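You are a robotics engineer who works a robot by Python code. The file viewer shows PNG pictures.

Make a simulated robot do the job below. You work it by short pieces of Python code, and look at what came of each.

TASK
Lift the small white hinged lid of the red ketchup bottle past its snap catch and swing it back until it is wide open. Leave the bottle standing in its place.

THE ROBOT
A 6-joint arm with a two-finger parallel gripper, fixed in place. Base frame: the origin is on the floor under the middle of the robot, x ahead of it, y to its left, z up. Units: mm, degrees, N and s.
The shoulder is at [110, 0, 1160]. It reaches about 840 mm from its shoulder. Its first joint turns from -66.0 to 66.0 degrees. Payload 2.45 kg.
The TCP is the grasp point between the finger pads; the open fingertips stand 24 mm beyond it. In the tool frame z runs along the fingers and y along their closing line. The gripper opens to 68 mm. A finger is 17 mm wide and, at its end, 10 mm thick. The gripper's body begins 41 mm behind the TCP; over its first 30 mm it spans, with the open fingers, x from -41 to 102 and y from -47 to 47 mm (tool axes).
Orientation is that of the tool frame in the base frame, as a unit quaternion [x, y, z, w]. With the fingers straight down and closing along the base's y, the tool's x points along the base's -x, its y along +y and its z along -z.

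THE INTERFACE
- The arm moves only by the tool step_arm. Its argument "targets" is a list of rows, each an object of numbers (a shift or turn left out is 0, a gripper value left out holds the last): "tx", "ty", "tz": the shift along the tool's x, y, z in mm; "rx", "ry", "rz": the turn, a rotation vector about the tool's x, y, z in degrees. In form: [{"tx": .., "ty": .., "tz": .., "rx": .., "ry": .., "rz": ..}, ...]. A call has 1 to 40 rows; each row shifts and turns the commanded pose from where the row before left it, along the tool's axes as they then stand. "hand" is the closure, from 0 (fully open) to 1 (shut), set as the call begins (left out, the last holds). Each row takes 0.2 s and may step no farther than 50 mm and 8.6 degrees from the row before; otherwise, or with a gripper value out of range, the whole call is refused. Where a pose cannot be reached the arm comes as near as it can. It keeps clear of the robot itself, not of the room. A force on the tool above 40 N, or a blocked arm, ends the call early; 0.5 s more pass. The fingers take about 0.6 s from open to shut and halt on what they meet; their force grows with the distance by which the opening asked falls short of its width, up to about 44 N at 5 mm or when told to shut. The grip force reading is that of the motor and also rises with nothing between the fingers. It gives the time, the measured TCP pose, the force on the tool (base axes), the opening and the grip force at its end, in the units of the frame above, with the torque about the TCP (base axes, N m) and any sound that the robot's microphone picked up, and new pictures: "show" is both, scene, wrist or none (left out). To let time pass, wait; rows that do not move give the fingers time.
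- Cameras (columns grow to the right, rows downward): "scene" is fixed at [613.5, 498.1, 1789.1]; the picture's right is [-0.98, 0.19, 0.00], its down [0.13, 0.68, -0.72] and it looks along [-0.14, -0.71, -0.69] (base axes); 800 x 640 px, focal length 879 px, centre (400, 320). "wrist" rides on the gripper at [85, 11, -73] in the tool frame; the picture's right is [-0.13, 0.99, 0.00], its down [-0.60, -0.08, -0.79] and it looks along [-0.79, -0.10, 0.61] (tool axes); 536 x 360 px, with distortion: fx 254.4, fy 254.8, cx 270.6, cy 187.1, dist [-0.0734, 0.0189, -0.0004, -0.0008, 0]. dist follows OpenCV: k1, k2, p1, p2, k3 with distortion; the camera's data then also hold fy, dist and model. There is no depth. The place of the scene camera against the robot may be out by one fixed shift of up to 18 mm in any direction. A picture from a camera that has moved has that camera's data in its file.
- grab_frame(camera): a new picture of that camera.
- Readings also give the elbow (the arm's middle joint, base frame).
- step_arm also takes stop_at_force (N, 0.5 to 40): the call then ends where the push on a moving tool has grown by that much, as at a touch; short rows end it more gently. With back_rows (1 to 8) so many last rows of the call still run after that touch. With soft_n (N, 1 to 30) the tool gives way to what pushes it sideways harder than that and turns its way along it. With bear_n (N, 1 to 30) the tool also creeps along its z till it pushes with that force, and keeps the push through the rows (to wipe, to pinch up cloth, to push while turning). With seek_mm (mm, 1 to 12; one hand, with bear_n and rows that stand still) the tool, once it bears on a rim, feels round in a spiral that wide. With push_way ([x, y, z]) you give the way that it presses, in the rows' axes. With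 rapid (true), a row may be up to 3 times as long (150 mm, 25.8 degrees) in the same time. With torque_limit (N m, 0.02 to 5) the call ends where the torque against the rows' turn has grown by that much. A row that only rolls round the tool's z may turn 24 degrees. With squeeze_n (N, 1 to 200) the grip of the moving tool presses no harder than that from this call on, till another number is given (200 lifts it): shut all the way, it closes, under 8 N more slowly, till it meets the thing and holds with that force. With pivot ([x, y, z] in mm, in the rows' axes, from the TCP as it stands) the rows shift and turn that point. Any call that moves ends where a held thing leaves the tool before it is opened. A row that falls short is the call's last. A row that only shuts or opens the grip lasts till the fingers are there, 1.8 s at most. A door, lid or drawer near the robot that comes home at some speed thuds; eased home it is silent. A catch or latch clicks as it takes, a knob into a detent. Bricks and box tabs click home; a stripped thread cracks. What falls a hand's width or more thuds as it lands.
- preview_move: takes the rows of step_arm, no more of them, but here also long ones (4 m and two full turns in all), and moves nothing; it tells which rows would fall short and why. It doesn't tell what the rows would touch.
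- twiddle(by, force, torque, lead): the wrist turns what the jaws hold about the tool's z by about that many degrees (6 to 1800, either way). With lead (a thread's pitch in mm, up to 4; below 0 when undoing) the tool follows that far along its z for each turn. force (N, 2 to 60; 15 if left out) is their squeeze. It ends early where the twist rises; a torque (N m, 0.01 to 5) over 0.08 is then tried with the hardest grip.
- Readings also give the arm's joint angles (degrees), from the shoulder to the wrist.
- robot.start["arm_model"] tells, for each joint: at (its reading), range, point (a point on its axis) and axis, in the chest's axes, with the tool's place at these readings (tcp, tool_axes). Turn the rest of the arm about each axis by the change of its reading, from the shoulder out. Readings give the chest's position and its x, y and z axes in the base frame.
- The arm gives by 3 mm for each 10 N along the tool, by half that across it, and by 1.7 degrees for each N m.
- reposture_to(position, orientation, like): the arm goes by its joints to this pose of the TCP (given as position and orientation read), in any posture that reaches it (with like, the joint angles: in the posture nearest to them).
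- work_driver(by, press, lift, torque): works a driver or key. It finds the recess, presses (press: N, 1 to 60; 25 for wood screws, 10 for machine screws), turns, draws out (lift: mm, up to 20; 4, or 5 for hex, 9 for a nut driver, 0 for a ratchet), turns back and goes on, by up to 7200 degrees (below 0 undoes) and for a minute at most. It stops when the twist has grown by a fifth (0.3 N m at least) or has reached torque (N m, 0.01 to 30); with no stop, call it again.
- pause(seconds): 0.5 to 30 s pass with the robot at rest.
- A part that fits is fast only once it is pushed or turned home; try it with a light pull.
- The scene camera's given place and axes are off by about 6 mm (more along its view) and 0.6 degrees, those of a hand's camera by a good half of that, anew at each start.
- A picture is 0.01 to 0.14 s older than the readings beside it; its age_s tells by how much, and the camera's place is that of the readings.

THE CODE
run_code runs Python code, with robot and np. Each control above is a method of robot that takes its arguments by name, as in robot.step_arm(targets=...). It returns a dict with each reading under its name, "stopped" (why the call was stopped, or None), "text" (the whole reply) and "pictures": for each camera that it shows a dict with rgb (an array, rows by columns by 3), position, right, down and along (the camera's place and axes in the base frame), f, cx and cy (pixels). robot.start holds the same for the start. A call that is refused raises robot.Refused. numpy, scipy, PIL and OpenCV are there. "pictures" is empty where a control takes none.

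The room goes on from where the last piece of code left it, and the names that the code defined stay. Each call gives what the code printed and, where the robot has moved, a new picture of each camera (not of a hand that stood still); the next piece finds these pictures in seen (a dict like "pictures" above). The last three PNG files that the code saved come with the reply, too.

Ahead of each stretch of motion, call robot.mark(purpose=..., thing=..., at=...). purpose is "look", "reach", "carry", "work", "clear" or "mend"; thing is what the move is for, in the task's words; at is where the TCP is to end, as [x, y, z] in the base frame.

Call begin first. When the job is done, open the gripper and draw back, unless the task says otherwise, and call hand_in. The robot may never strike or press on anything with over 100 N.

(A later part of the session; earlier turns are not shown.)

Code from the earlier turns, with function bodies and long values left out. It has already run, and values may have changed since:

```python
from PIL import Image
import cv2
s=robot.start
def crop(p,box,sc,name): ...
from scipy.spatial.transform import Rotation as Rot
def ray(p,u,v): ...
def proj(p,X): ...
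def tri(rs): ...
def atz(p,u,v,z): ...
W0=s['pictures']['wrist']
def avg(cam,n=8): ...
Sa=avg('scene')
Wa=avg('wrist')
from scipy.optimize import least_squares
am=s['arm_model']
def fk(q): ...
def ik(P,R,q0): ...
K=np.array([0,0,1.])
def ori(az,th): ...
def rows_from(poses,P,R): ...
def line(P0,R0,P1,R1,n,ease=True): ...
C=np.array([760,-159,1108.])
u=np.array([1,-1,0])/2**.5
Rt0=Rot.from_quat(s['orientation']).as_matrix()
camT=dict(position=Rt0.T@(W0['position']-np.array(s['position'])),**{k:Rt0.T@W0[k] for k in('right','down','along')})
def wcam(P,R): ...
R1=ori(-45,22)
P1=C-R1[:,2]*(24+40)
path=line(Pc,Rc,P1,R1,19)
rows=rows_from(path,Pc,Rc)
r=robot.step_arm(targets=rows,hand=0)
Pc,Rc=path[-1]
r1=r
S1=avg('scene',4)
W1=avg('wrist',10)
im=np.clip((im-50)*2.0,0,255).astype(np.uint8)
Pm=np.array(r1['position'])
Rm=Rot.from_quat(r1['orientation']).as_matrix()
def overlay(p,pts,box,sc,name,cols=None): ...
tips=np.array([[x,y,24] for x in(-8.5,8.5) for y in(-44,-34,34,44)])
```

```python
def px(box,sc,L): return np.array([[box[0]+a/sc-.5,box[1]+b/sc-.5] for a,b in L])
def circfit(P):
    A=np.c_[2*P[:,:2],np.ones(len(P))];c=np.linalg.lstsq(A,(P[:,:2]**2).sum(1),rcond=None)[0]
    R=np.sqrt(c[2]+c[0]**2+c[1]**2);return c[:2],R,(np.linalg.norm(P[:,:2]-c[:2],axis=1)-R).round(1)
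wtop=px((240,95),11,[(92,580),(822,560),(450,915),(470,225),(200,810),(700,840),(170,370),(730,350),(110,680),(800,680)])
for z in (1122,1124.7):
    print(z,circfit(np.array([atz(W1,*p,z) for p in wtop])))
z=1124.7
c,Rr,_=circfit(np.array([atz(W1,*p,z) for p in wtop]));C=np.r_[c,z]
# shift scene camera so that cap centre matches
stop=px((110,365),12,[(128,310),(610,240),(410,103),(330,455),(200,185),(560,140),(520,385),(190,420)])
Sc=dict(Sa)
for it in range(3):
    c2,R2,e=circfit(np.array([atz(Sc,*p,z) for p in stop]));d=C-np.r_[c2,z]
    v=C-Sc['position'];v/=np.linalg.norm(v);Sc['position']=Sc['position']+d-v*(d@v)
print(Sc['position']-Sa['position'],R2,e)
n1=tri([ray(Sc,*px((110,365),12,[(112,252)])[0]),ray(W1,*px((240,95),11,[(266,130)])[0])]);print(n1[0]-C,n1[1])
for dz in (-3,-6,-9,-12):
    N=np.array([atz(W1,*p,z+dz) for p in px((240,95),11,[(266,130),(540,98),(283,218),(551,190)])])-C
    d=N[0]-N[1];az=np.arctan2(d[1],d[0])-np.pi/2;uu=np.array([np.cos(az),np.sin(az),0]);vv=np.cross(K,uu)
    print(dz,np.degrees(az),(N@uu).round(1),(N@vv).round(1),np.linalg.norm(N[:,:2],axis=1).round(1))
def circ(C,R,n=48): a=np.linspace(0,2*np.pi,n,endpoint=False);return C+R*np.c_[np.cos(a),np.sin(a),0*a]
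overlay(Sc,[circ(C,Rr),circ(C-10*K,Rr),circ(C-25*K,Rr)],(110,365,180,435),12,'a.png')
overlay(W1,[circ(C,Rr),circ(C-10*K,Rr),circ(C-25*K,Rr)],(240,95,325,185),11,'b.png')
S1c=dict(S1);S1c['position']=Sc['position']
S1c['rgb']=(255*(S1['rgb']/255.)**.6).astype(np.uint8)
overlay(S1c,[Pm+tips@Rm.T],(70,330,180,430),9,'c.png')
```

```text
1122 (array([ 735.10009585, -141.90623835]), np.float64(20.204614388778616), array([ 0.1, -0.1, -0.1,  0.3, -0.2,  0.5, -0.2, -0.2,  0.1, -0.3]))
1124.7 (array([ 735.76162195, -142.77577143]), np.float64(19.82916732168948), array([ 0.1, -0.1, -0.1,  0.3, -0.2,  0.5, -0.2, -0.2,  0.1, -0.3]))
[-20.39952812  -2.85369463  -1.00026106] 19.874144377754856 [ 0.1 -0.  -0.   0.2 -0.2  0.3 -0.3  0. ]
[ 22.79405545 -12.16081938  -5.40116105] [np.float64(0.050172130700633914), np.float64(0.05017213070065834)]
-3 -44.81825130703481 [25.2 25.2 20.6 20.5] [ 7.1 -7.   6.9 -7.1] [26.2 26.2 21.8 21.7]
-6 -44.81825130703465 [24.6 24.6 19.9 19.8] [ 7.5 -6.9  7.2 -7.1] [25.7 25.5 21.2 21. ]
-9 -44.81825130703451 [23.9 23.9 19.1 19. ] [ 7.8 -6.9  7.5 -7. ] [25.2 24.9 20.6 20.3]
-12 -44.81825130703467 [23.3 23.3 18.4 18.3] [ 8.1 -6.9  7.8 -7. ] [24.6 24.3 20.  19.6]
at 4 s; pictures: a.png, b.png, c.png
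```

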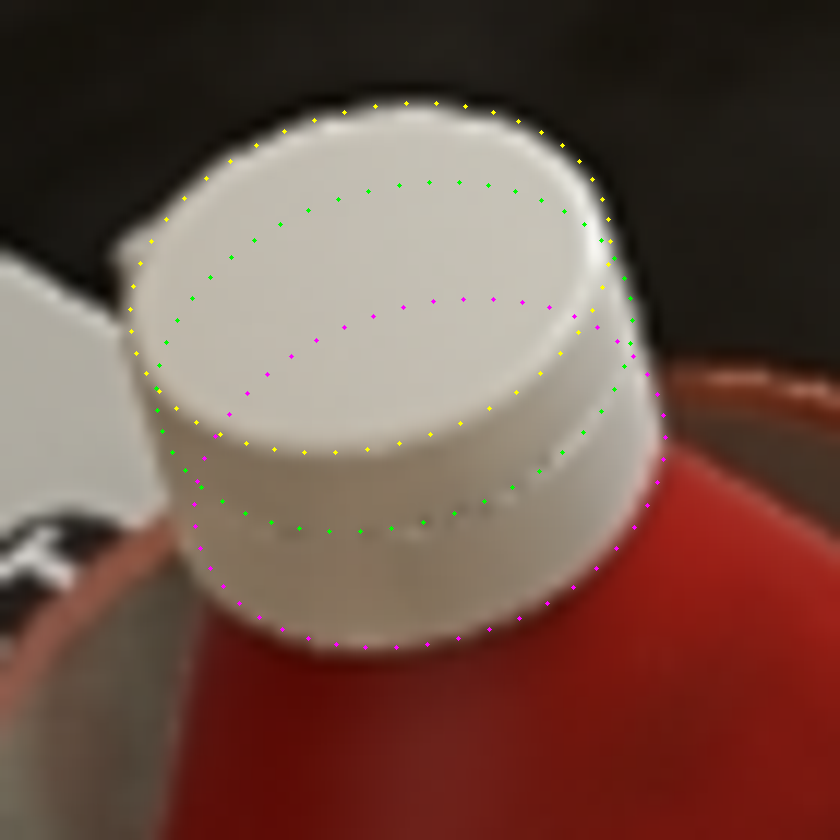

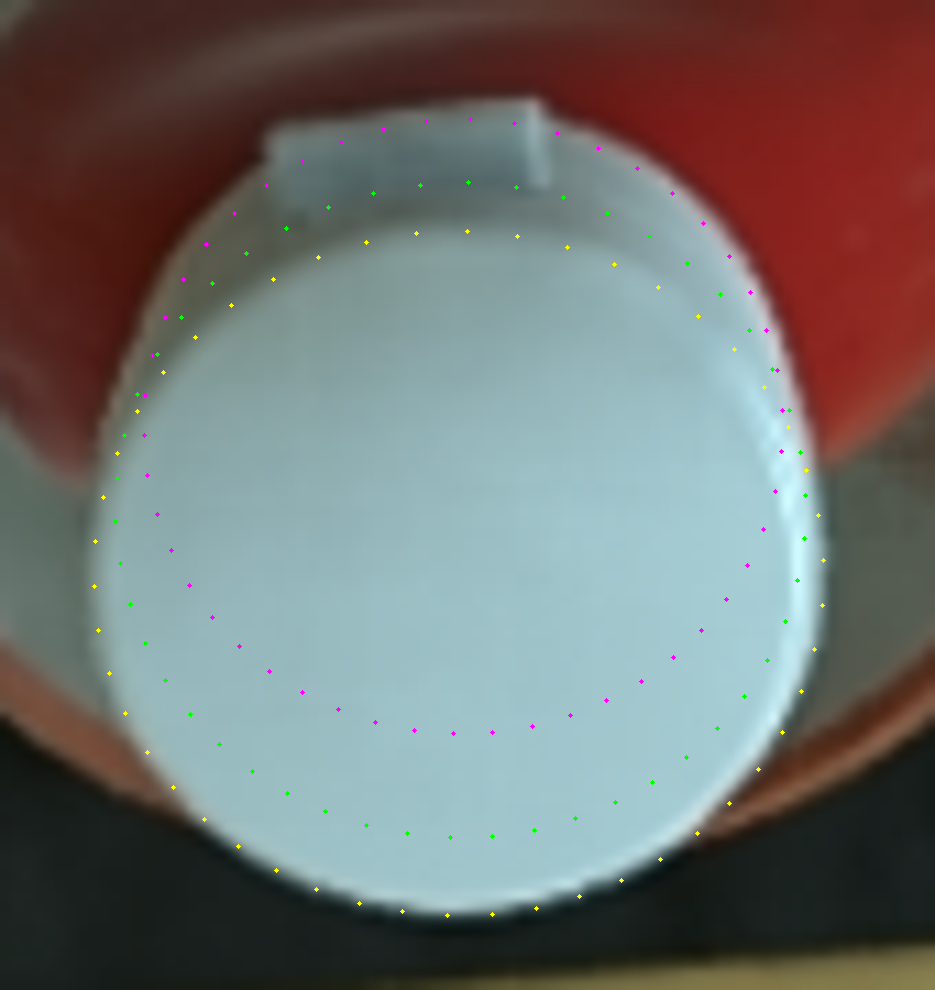

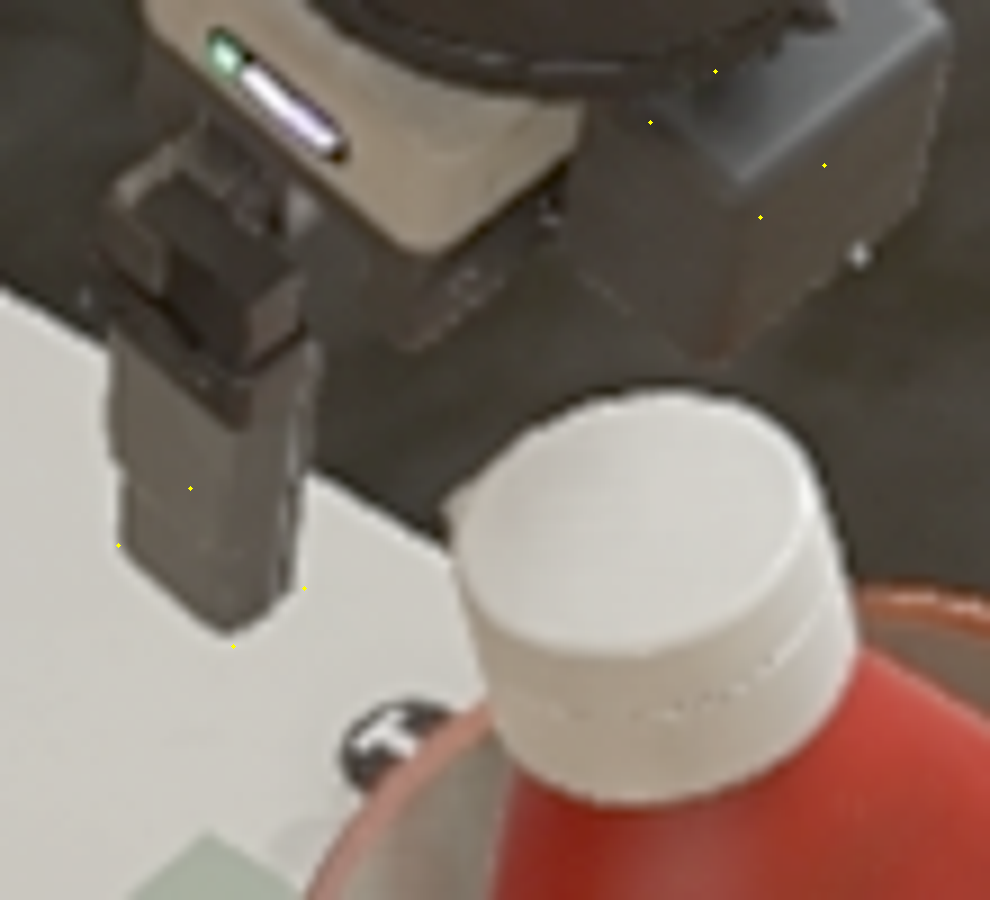

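```python
Wg=dict(W1);Wg['rgb']=(255*(W1['rgb']/255.)**.6).astype(np.uint8)
def fing(w):
    L=[]
    for sg in(-1,1):
        for x in(-8.5,8.5):
            for zz in range(-16,25,4): L.append([x,sg*w/2,zz])
            L.append([x,sg*(w/2+10),24])
    return np.array(L)
Wg0=dict(Wa);Wg0['rgb']=(255*(Wa['rgb']/255.)**.7).astype(np.uint8)
P00=np.array(s['position']);R00=np.array(am['tool_axes']).T
overlay(Wg0,[P00+fing(68)@R00.T],(140,115,230,235),9,'a.png')
overlay(Wg0,[P00+fing(68)@R00.T],(325,100,415,220),9,'b.png')
overlay(Wg,[Pm+fing(68)@Rm.T],(120,20,440,280),3.5,'c.png')
print(R00.T@(W0['position']-P00),Rm.T@(W1['position']-Pm))
q=r1['joint angles']
for th in (3,5,8,10,15):
    R1=ori(-45,th);P1=C-8*K-R1[:,2]*24
    q,e=ik(P1,R1,q);print(th,q.round(1),round(e,2))
```

```text
[ 84.98874   9.9267  -73.00949] [ 84.56788229  10.48155819 -71.91210067]
3 [  12.3   60.1    0.    30.8   -1.6   86.6 -147.2] 0.0
5 [  11.9   57.4    0.    35.8   -2.7   82.7 -146.7] 0.0
8 [  11.4   54.1    0.    41.9   -4.5   77.4 -145.7] 0.0
10 [  11.    52.3    0.    45.4   -5.8   74.1 -144.9] 0.0
15 [  10.1   48.3    0.    52.9   -9.3   66.6 -142.3] 0.0
at 4 s; pictures: a.png, b.png, c.png
```

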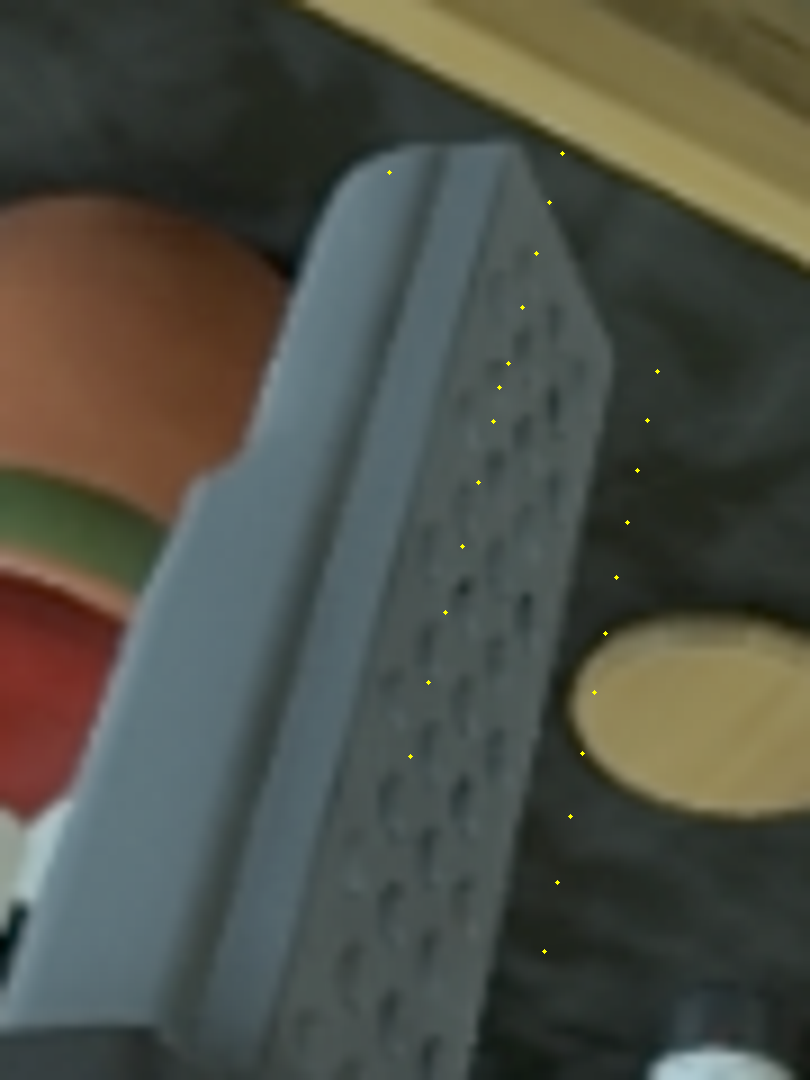

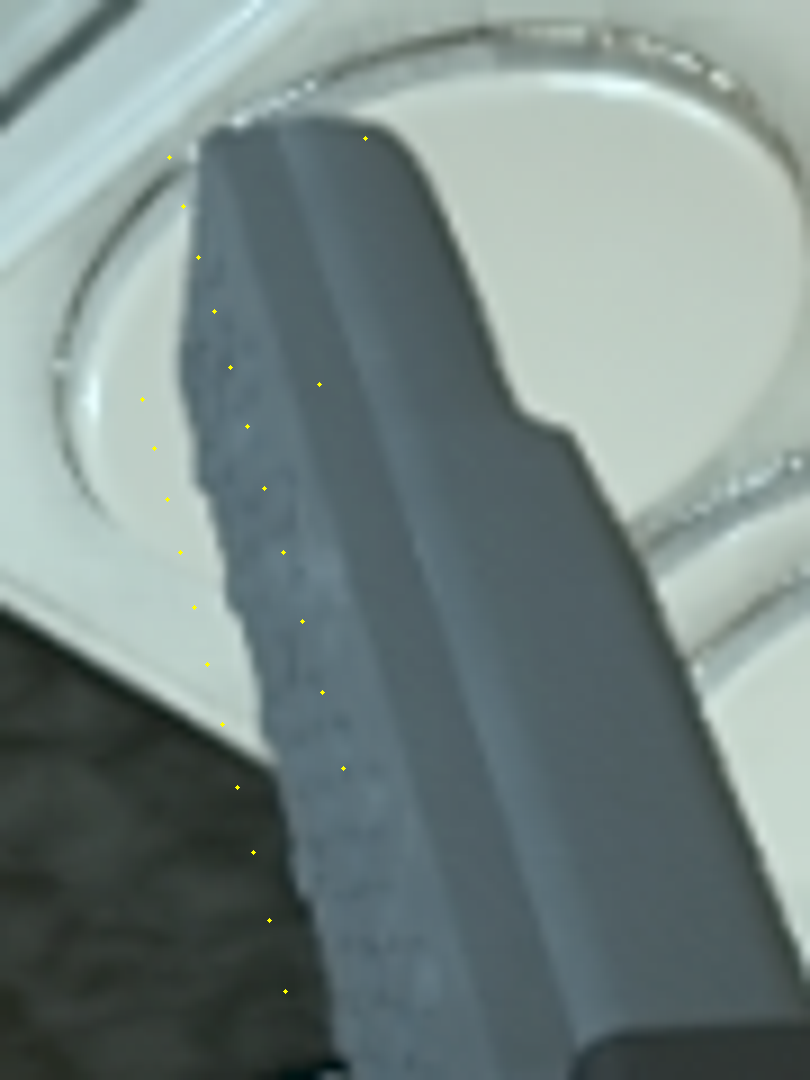

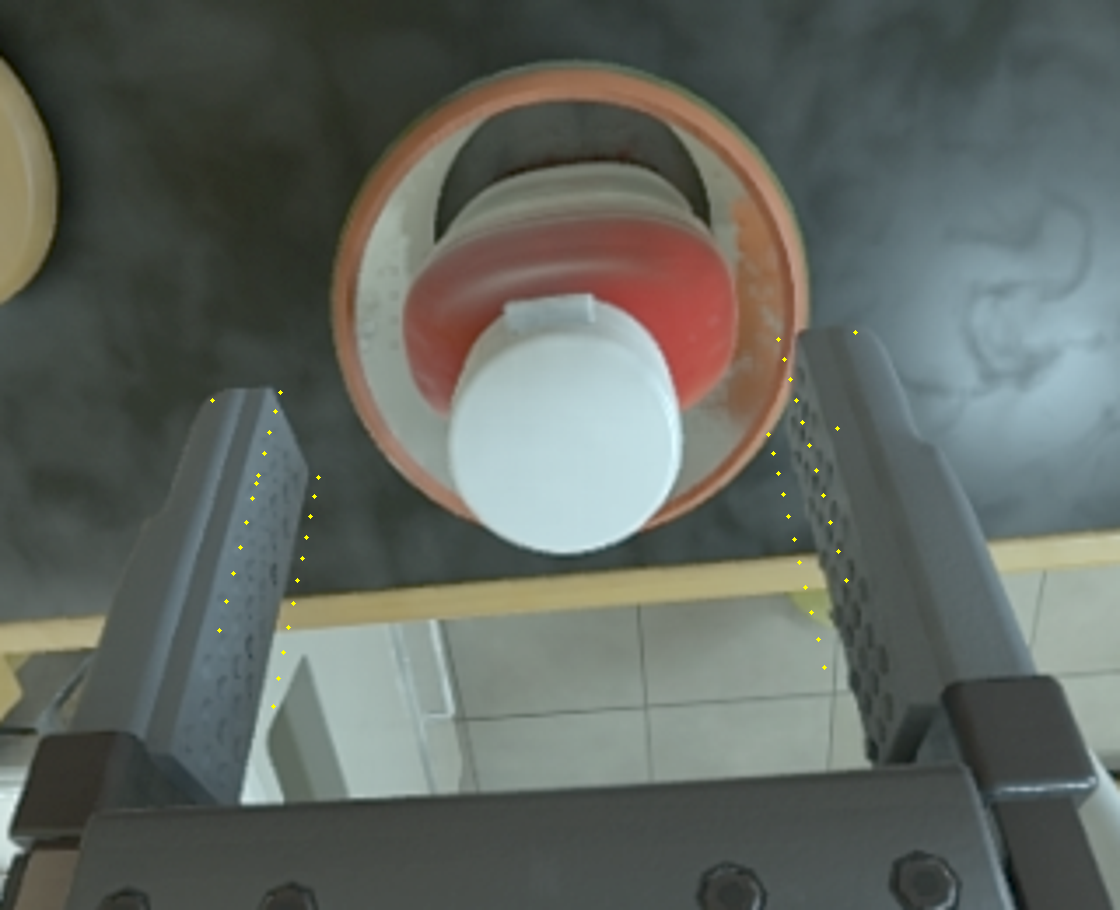

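```python
def pose(r): return np.array(r['position']),Rot.from_quat(r['orientation']).as_matrix()
def brief(r): print({k:r[k] for k in r if k not in('text','pictures','chest position','chest axes','elbow')})
v=np.cross(K,u)
R1=ori(-45,6);P1=C-6.5*K-R1[:,2]*24
path=line(Pm,Rm,P1,R1,6)
robot.mark(purpose='reach',thing='white hinged lid of the ketchup bottle',at=[float(x) for x in P1.round()])
r2=robot.step_arm(targets=rows_from(path,Pm,Rm),hand=0.26)
brief(r2);print(P1)
P2,R2=pose(r2)
S2=avg('scene',6);W2=avg('wrist',6);S2['position']=Sc['position']
def gam(p,g=.65): p=dict(p);p['rgb']=(255*(p['rgb']/255.)**g).astype(np.uint8);return p
overlay(gam(W2),[P2+fing(r2['width'])@R2.T,circ(C,Rr)],(190,70,370,210),6,'a.png')
overlay(gam(S2),[P2+fing(r2['width'])@R2.T],(90,345,190,435),10,'b.png')
crop(gam(S2),(90,345,190,435),10,'c.png')
print(R2.T@(W2['position']-P2))
```

```text
{'stopped': None, 'clock': 5.8, 'position': [733.1, -140.0, 1141.8], 'orientation': [0.923, -0.382, 0.046, 0.02], 'contact_force': [0.9, 0.1, -0.5], 'torque': [-0.01, 0.0, 0.04], 'width': 50.1, 'gripper_force': 0.1, 'joint angles': [11.7, 56.5, 0.0, 37.1, -3.3, 81.6, -146.4], "joints allow a turn about the tool's z of": [310.0, -20.0]}
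[ 733.9877151  -141.00186459 1142.06852549]
[ 86.83444379   9.09177983 -71.9485157 ]
at 6 s; pictures: scene, wrist, a.png, b.png, c.png
```

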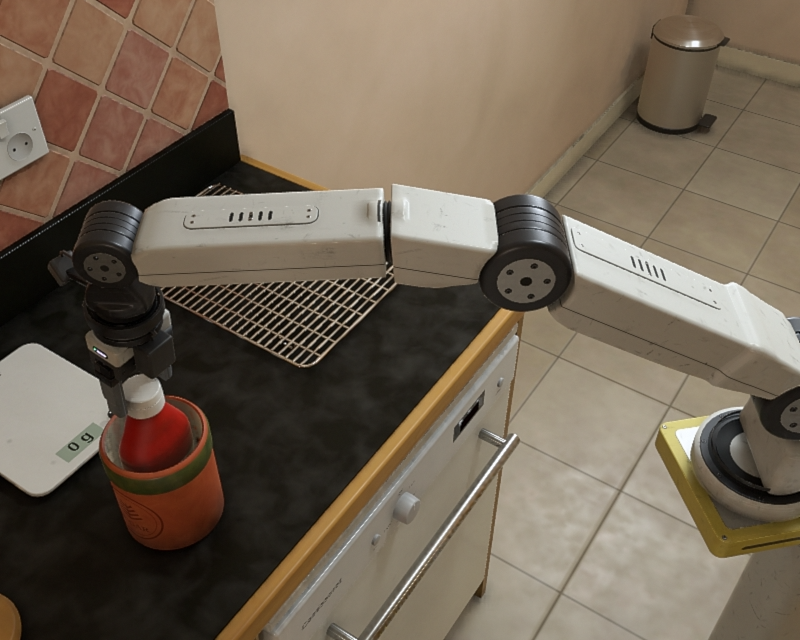

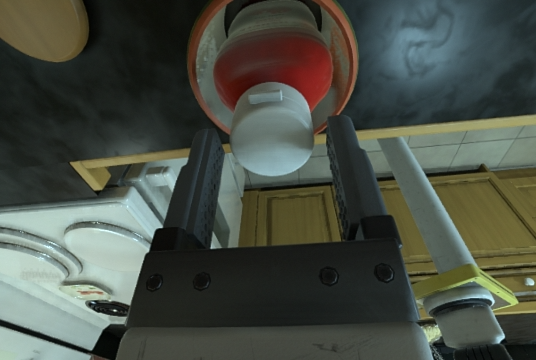

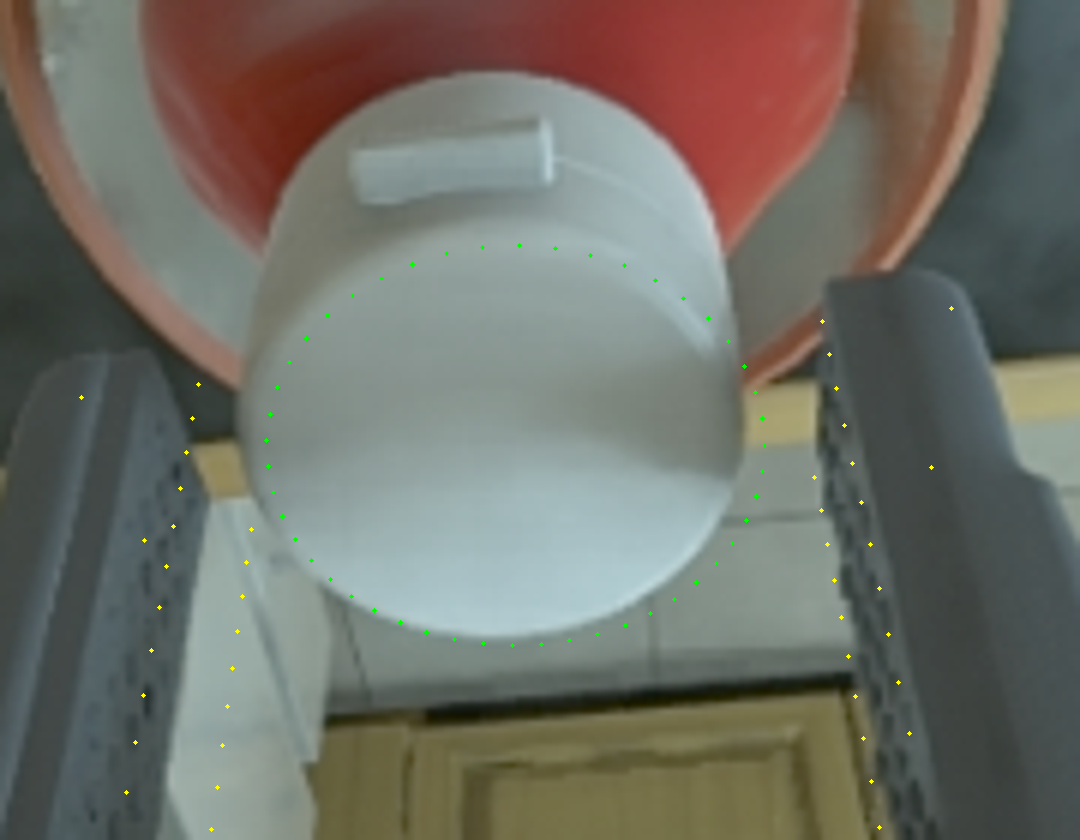

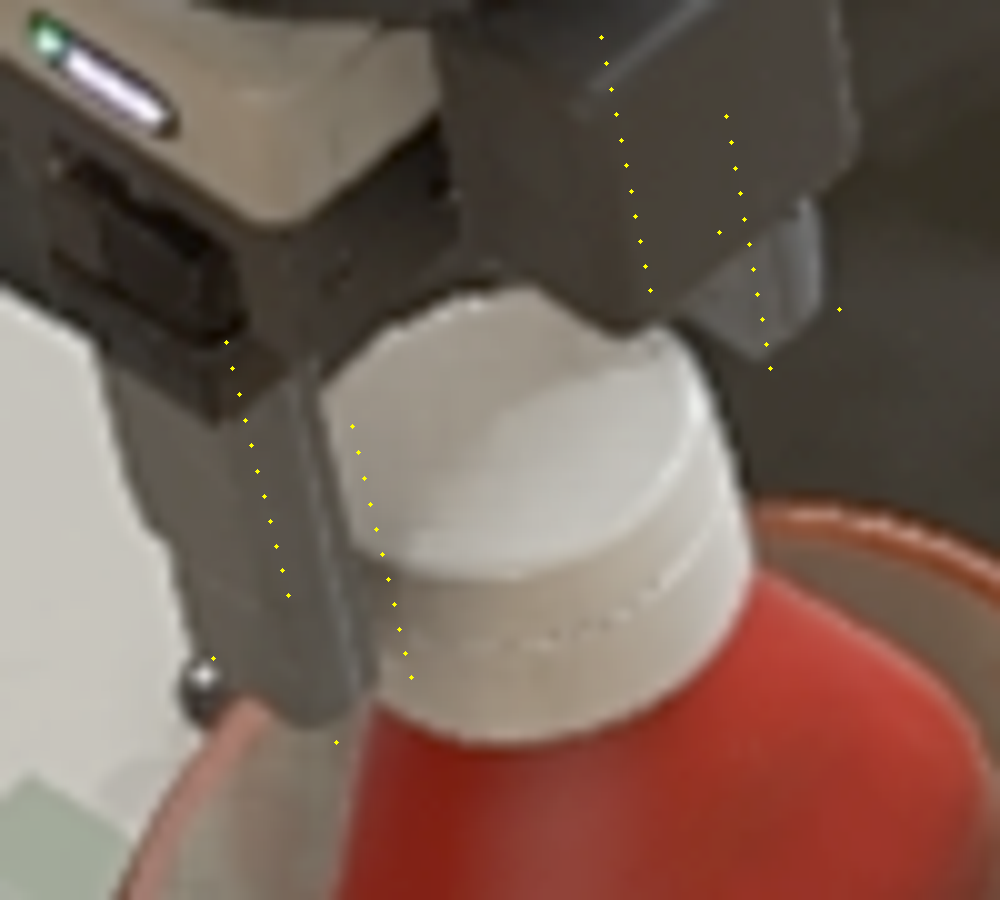

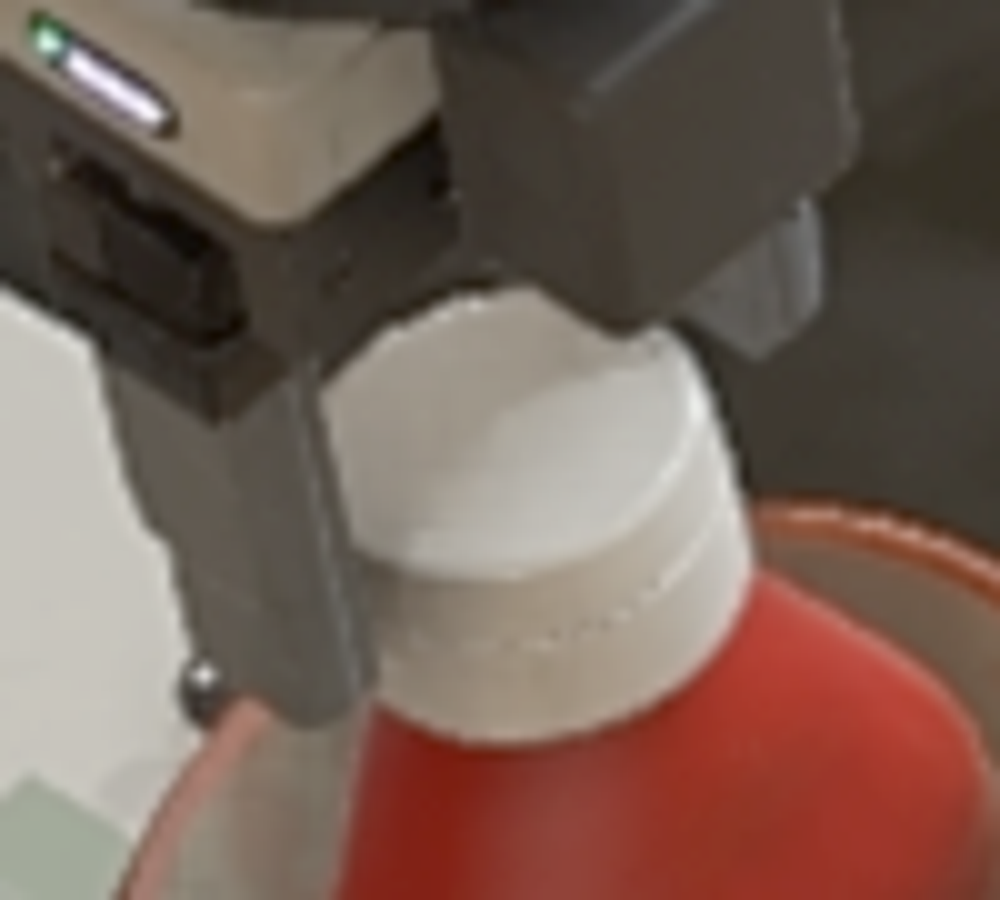

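```python
W2=avg('wrist',16)
print(W2['position'])
g=W2['rgb'][78:122,232:312].astype(float).mean(2)
im=np.clip((g-60)*255/(g.max()-60),0,255).astype(np.uint8)
Image.fromarray(im).resize((1280,704),Image.LANCZOS).save('a.png')
np.set_printoptions(linewidth=250)
print(W2['rgb'][86:110,246:286:2].mean(2).round().astype(int))
print(W1['rgb'][101:120,262:292:2].mean(2).round().astype(int))
g=S2['rgb'][385:425,120:170].astype(float).mean(2)
im=np.clip((g-70)*255/(g.max()-70),0,255).astype(np.uint8)
Image.fromarray(im).resize((1000,800),Image.LANCZOS).save('b.png')
```

```text
[ 782.8 -202.3 1222.1]
[[ 26  25  21  44  70  79  78  79  80  81  82  87  92  96 102 106 111 116 119 124]
 [ 25  22  39  73  77  78  79  79  79  81  84  88  92  96 101 106 112 117 120 125]
 [ 23  28  71  78  77  78  78  78  79  81  84  88  93  98 103 107 111 117 120 125]
 [ 24  63  78  76  77  78  78  77  79  81  83  88  92  97 104 102  98 121 119 125]
 [ 46  77  76  77  77  77  77  78  78  80  82  87  91  88  85  85  83 136 120 126]
 [ 73  76  76  78  78  80  80  84  85  86  85  84  86  85  86  90  93 147 124 125]
 [ 78  76  76  80  82  87  86  86  87  86  87  90  96 101 104 112 117 159 127 125]
 [ 77  80  74  81  83  86  90  95 103 107 105 107 113 118 120 125 128 154 129 125]
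 [ 78  83  81  89  97 104 111 110 113 114 115 115 116 117 124 126 128 148 128 124]
 [ 77  91 115 117 119 122 120 116 116 115 119 119 119 118 124 125 127 145 131 125]
 [ 78  92 113 116 115 116 112 114 114 112 117 117 116 116 122 122 124 139 149 135]
 [ 77  94 114 115 114 114 111 112 113 112 115 116 117 117 118 119 122 140 131 129]
 [ 76  91 109 110 108 109 107 107 108 107 107 109 110 111 112 112 114 137 133 122]
 [ 75  88 107 109 107 107 106 104 107 106 107 107 109 110 110 110 112 133 133 123]
 [ 74  77 104 106 104 103 101 101 105 105 106 107 107 109 110 109 112 119 116 122]
 [ 73  72 100 101 102 101  99 101 105 103  96  93  91  95  97  98 102 104 112 122]
 [ 71  70  93  96 100  99  97  92  80  78  78  79  80  85  88  94  97 103 114 122]
 [ 72  69  88 101 103  94  74  71  73  76  77  80  83  88  92  98 101 107 115 122]
 [ 72  70  67  67  68  66  68  71  72  76  80  82  86  91  95 100 103 109 116 121]
 [ 71  70  67  63  65  68  70  72  74  78  82  85  91  96 100 103 107 112 117 124]
 [ 71  70  68  65  66  69  70  72  75  82  87  96 102 107 110 113 116 120 121 125]
 [ 72  70  68  66  66  68  73  76  83  93 100 107 112 116 118 121 125 127 131 131]
 [ 73  68  68  67  70  73  81  89 100 108 113 116 116 120 124 127 131 134 138 138]
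 [ 71  69  71  72  76  83  92 102 111 117 120 123 124 127 129 131 134 138 140 141]]
[[ 65  61  58  53  50  47  45  45  44  45  46  47  47  48  48]
 [ 59  54  50  46  45  43  42  43  43  43  43  44  44  45  48]
 [ 50  48  45  43  42  41  39  38  39  42  46  49  50  58  45]
 [ 46  43  41  39  37  39  43  50  56  68  89 102 110 133  46]
 [ 42  38  48  51  53  63  80  99 105 101 107 115 121 156  69]
 [ 39  52  82  90  97  98 103 105 112 112 117 123 129 163 122]
 [ 34  80 109 110 110 105 104 103 109 115 117 121 124 159 125]
 [ 33  89 115 113 108 106 105 100 102 108 110 113 118 151 123]
 [ 29  84 112 108 104 102 102  97 100 103 106 107 111 142 125]
 [ 45  97 105 103  99  97 101  98 100 100 101 103 106 135 128]
 [ 77  94 105 104  99  93  97  94  95  94  96  97 101 129 125]
 [ 84  89 102 100  95  90  95  93  94  95  98 101 101 109 119]
 [ 81  84  99  98  92  88  89  87  91  95  98 103 109 115 119]
 [ 79  81  86  94  90  89  86  87  93  98 101 106 112 115 116]
 [ 81  80  80  88  88  89  95 104 109 114 116 118 121 122 120]
 [ 85  81  86  86  90 101 114 125 130 134 133 134 135 135 133]
 [ 84  80  85  93 105 117 129 137 141 145 145 144 145 144 144]
 [ 83  81  93 110 123 132 139 145 148 150 150 151 150 150 153]
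 [ 84  93 110 125 133 137 142 146 147 149 149 149 150 151 154]]
at 6 s; pictures: a.png, b.png
```

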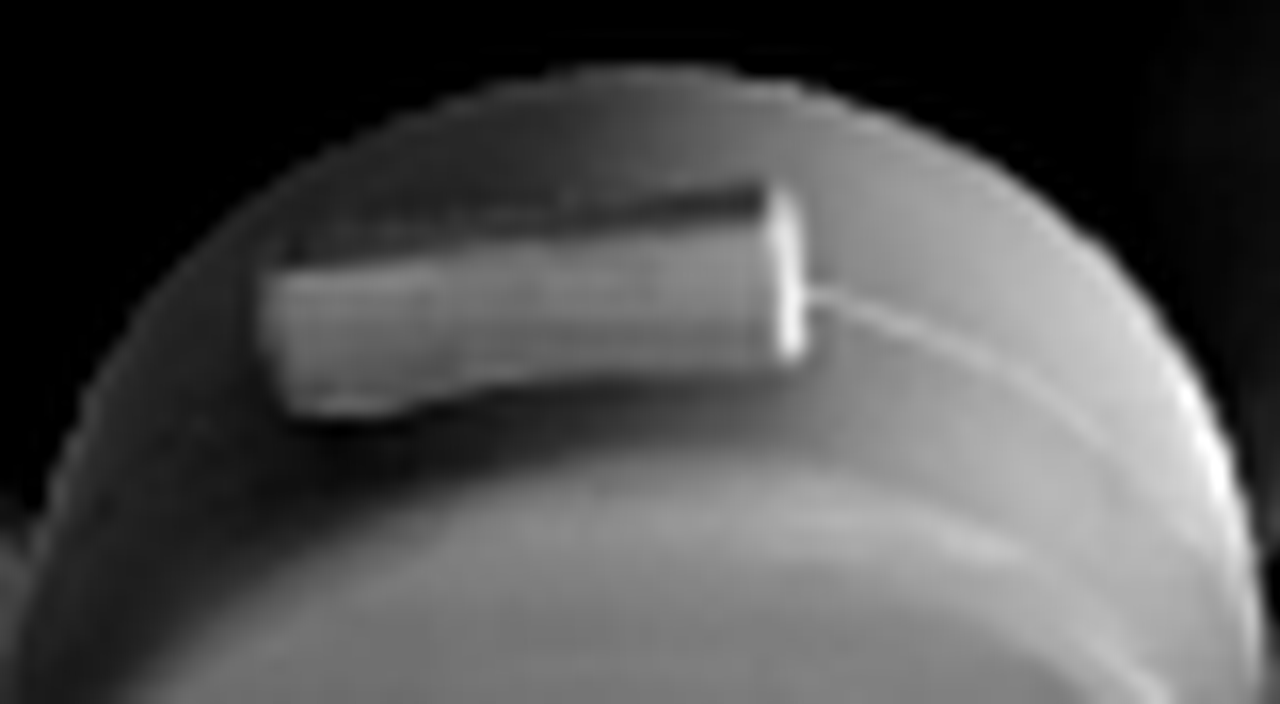

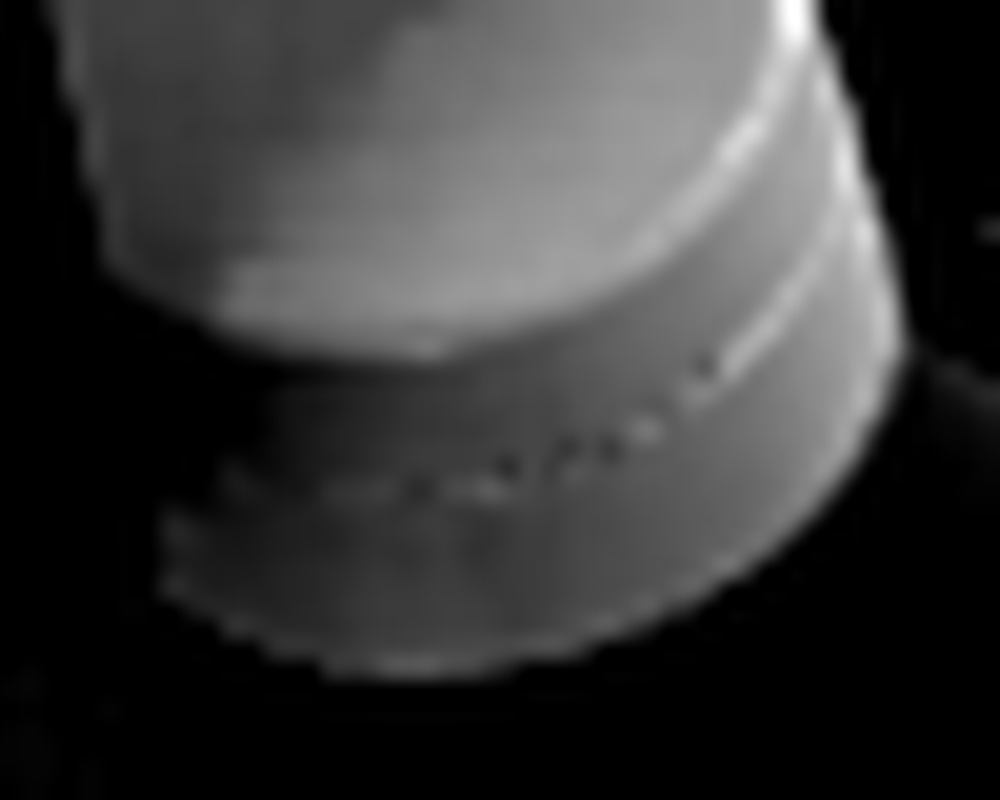

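```python
from scipy.ndimage import map_coordinates
f68=np.r_[px((140,115),9,[(515,143),(613,350)]),px((325,100),9,[(203,130),(179,375)])]
f50=px((190,70),6,[(150,350),(208,495),(828,281),(817,437)])
def tipc(w): return np.array([[8.5,-w/2,24],[-8.5,-w/2,24],[8.5,w/2,24],[-8.5,w/2,24]])
camN=dict(position=np.array([85,10.5,-73.]),**{k:R00.T@W0[k] for k in('right','down','along')})
def wcam2(P,R,x):
    p={k:W0[k] for k in('f','fy','cx','cy','dist')};p['position']=P+R@(camN['position']+x[:3])
    dR=Rot.from_rotvec(np.radians(x[3:6])).as_matrix()
    for k in('right','down','along'):p[k]=R@dR@camN[k]
    return p
w2top=px((190,70),6,[(238,420),(745,410),(495,636),(265,520),(330,590),(410,626),(600,615),(680,560),(728,490)])
w2top=np.r_[w2top,px((232,78),16,[(700,455),(400,510)])]
w2bot=px((232,78),16,[(650,62),(350,122),(900,110),(150,290),(1100,260)])
w2seam=px((232,78),16,[(820,295),(960,345),(1090,435)])
sbot=px((110,365),12,[(360,652),(230,610),(500,625),(600,560),(660,470)])
sseam=px((120,385),20,[(420,490),(500,485),(640,432),(740,365),(800,280)])
sf=px((90,345),10,[(760,364),(378,684)])
def cres(p,pts,C,R):
    return np.array([np.linalg.norm((atz(p,*q,C[2])-C)[:2])-R for q in pts])
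def res(x):
    cw=x[:6];dw=x[6];Cc=x[7:10];R=x[10];hs=x[11];hb=x[12];so=x[13:16];d1=x[16:19];Rs=x[19]
    w=wcam2(np.zeros(3),np.eye(3),cw);o=[]
    o+=list((proj(w,tipc(68+dw))-f68).ravel()/.7)+list((proj(w,tipc(50.1+dw))-f50).ravel()/.7)
    w2=wcam2(P2,R2,cw);w1=wcam2(Pm+d1,Rm,cw);S=dict(Sa);S['position']=Sa['position']+so
    o+=list(cres(w2,w2top,Cc,R)/.25)+list(cres(w2,w2bot,Cc-hb*K,R)/.3)+list(cres(w2,w2seam,Cc-hs*K,Rs)/.25)
    o+=list(cres(w1,wtop,Cc,R)/.3)
    o+=list(cres(S,stop,Cc,R)/.3)+list(cres(S,sbot,Cc-hb*K,R)/.4)+list(cres(S,sseam,Cc-hs*K,Rs)/.4)
    o+=list((proj(S,P2+tipc(50.1+dw)[[3,1]]@R2.T)-sf).ravel()/.5)
    o+=list(cw[:3]/2.5)+list(cw[3:]/.3)+list(so/15)+list(d1/1.)+[(Rs-R)/.4]
    return np.array(o)
x0=np.r_[np.zeros(6),3,C,20,10,25,-20,-3,-1,0,0,0,20]
o=least_squares(res,x0);xb=o.x;sd=np.sqrt(np.diag(np.linalg.inv(o.jac.T@o.jac)))
print(xb.round(2));print(sd.round(2));print(o.fun.round(1))
Cb=xb[7:10];tip=P2+24*R2[:,2];B=np.stack([u,v,K]);print('tip rel cap',B@(tip-Cb))
w2=wcam2(P2,R2,xb[:6]);w1=wcam2(Pm+xb[16:19],Rm,xb[:6])
for a,b in [((265,275),(266,135)),((800,222),(541,103)),((292,415),(283,218)),((803,362),(551,190))]:
    t,e=tri([ray(w2,*px((232,78),16,[a])[0]),ray(w1,*px((240,95),11,[b])[0])]);print((B@(t-Cb)).round(1),e[0])
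```

```text
[-1.55000e+00 -3.30000e-01 -4.00000e-01 -1.00000e-01  8.00000e-02  0.00000e+00  3.81000e+00  7.34750e+02 -1.41260e+02  1.12537e+03  2.00400e+01  1.07000e+01  2.53600e+01 -2.29000e+01  3.99000e+00  5.28000e+00 -5.00000e-01  2.90000e-01  1.19000e+00
  2.01700e+01]
[0.85 0.64 1.03 0.23 0.24 0.22 0.63 0.18 0.2  0.33 0.19 0.5  0.38 1.38 6.14 6.45 0.27 0.29 0.64 0.33]
[-0.2 -1.2  0.1  1.  -0.4 -0.3 -1.3  0.1 -0.3 -0.4 -0.6  0.7 -0.4 -1.   0.3  0.6 -0.2  0.9  0.7 -0.4  1.   1.1  0.1 -1.8 -1.4  2.  -0.9 -0.6  0.2  0.1  0.  -0.4  0.3  0.5  0.   0.2 -0.4 -0.5  0.8 -1.   1.3 -0.9 -0.8  0.2 -1.2 -0.7  0.9  0.3  0.4
 -1.3  1.9 -0.7 -0.6  0.6  1.5 -0.4 -0.8  0.4 -1.   0.4  0.3  0.5 -1.2  2.1 -2.   1.7 -0.1 -0.6 -0.1 -0.2 -0.3  0.3  0.  -1.5  0.3  0.4 -0.5  0.3  1.2  0.3]
tip rel cap [ 0.34292237 -0.31649865 -7.45082171]
[25.   7.  -3.1] 0.3689944348363792
[25.5 -7.2 -1.5] 0.27987222771651
[20.5  7.  -4. ] 0.16599460464870644
[20.6 -7.1 -3.4] 0.045357887310728505
at 6 s; pictures: none, as the robot has not moved
```

```python
H=Cb-20.3*u-10.5*K
def swing(P,R,a,H):
    Q=Rot.from_rotvec(-v*np.radians(a)).as_matrix();return H+Q@(P-H),Q@R
Pe,_=swing(P2-.8*K,R2,26,H)
robot.mark(purpose='work',thing='white hinged lid of the ketchup bottle',at=[float(x) for x in Pe.round()])
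r3=robot.step_arm(targets=[{'tz':0.8},{},{},{}],hand=1,squeeze_n=35)
brief(r3)
P3,R3=pose(r3)
if 35<r3['width']<42 and r3['stopped'] is None:
    path=[swing(P3,R3,a,H) for a in (2,5,9,13,17,21,24,26)]
    r4=robot.step_arm(targets=rows_from(path,P3,R3))
    print(r4['text'])
S4=avg('scene',3);W4=avg('wrist',3)
crop(gam(W4),(180,0,380,200),5,'a.png')
crop(gam(S4),(90,345,220,475),8,'b.png')
```

```text
{'stopped': 'stopped in row 4: the held thing left the tool; the commanded pose is now the measured one', 'clock': 8.0, 'position': [733.0, -140.1, 1141.3], 'orientation': [0.923, -0.382, 0.048, 0.02], 'contact_force': [0.1, 0.1, 0.4], 'mean force': [0.0, 0.21, 2.07], 'torque': [0.01, 0.0, 0.02], 'width': 6.5, 'gripper_force': 1.1, 'joint angles': [11.7, 56.2, 0.0, 37.8, -3.3, 81.0, -146.4], "joints allow a turn about the tool's z of": [310.0, -20.0], 'stopped in row 4': 'the held thing left the tool; the commanded pose is now the measured one'}
at 9 s; pictures: scene, wrist, a.png, b.png
```

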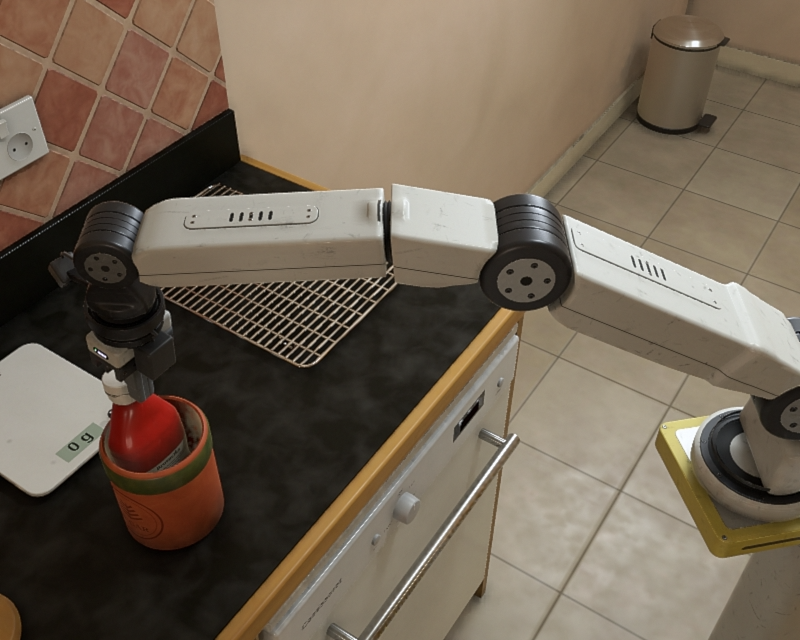

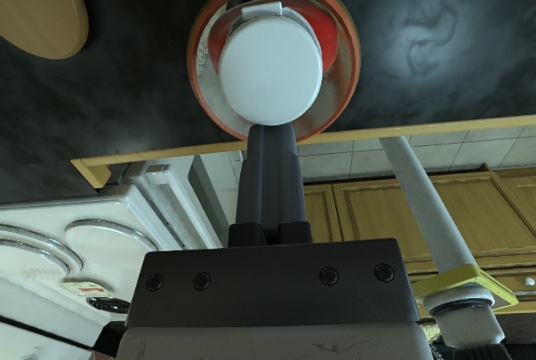

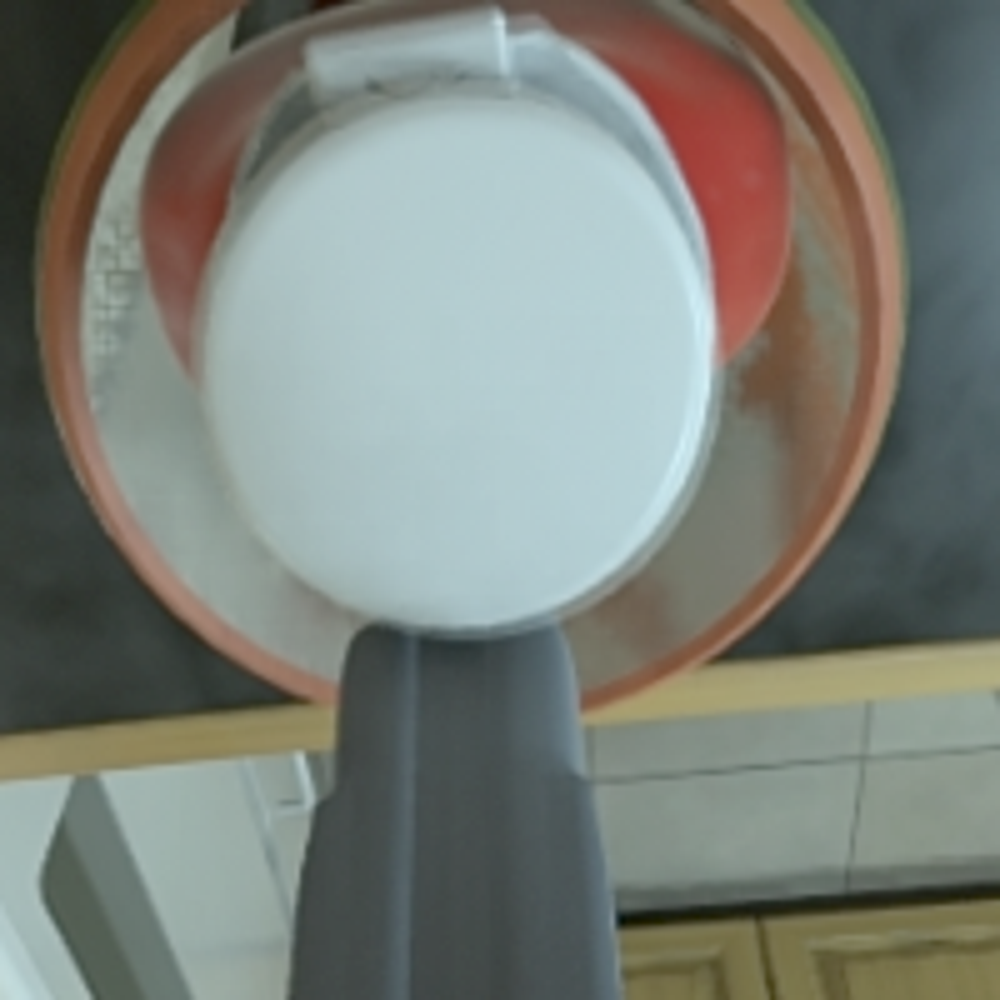

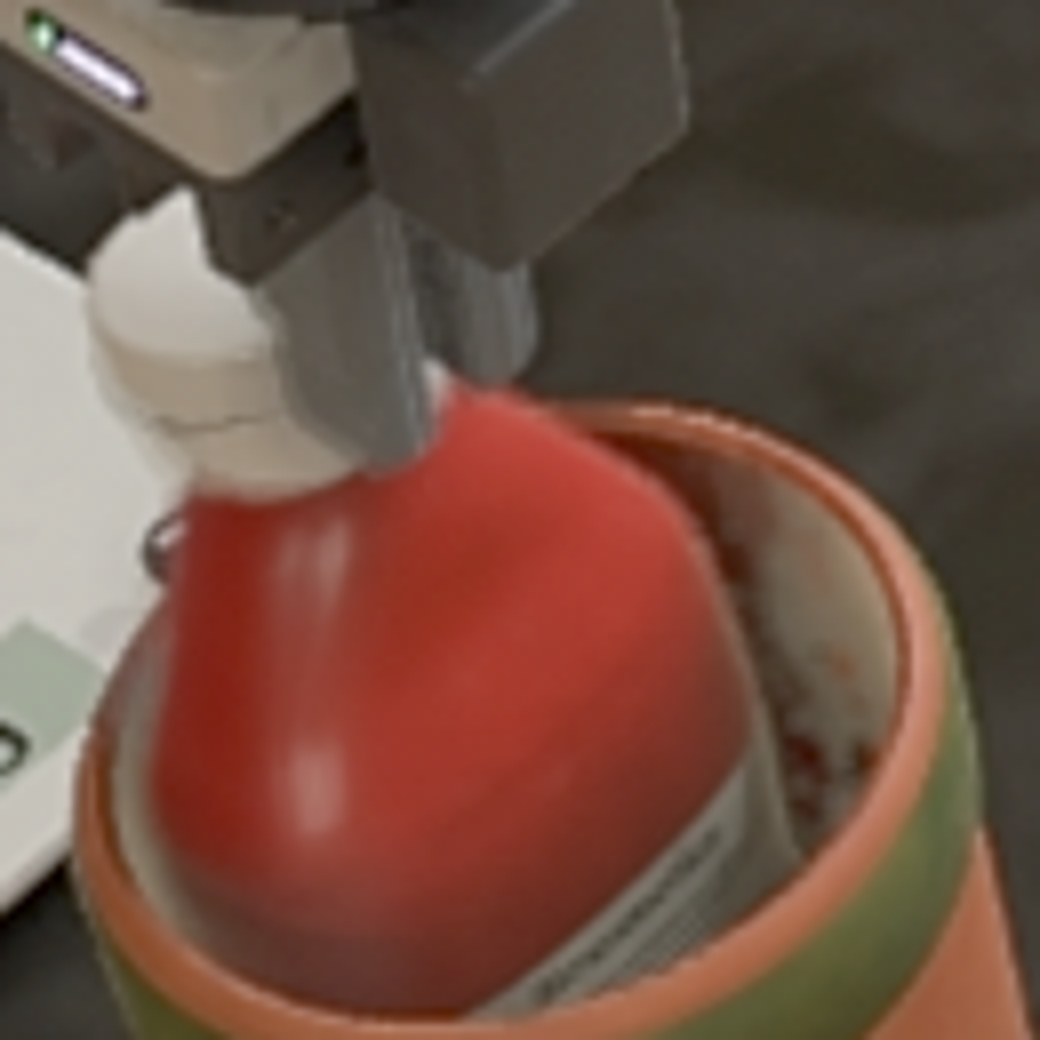

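```python
print(r3['text'])
S5=avg('scene',4);W5=avg('wrist',4)
S5['position']=Sa['position']+xb[13:16]
w5=wcam2(P3,R3,xb[:6]);w5['rgb']=W5['rgb']
crop(gam(W5),(180,0,380,200),5,'a.png')
overlay(gam(S5),[P3+fing(3.8)@R3.T],(90,345,190,435),10,'b.png')
crop(gam(S5),(80,340,240,560),5,'c.png')
```

```text
clock: 8.0
position: [733.0, -140.1, 1141.3]
orientation: [0.923, -0.382, 0.048, 0.02]
contact_force: [0.1, 0.1, 0.4]
mean force: [0.0, 0.21, 2.07]
torque: [0.01, 0.0, 0.02]
width: 6.5
gripper_force: 1.1
joint angles: [11.7, 56.2, 0.0, 37.8, -3.3, 81.0, -146.4]
elbow: [384.0, -56.2, 1311.2]
joints allow a turn about the tool's z of: [310.0, -20.0]
chest position: [110.4, -0.8, 1160.5]
chest axes: [[1.0, 0.0, 0.0], [0.0, 1.0, 0.0], [0.0, 0.0, 1.0]]
stopped in row 4: the held thing left the tool; the commanded pose is now the measured one
at 12 s; pictures: a.png, b.png, c.png
```

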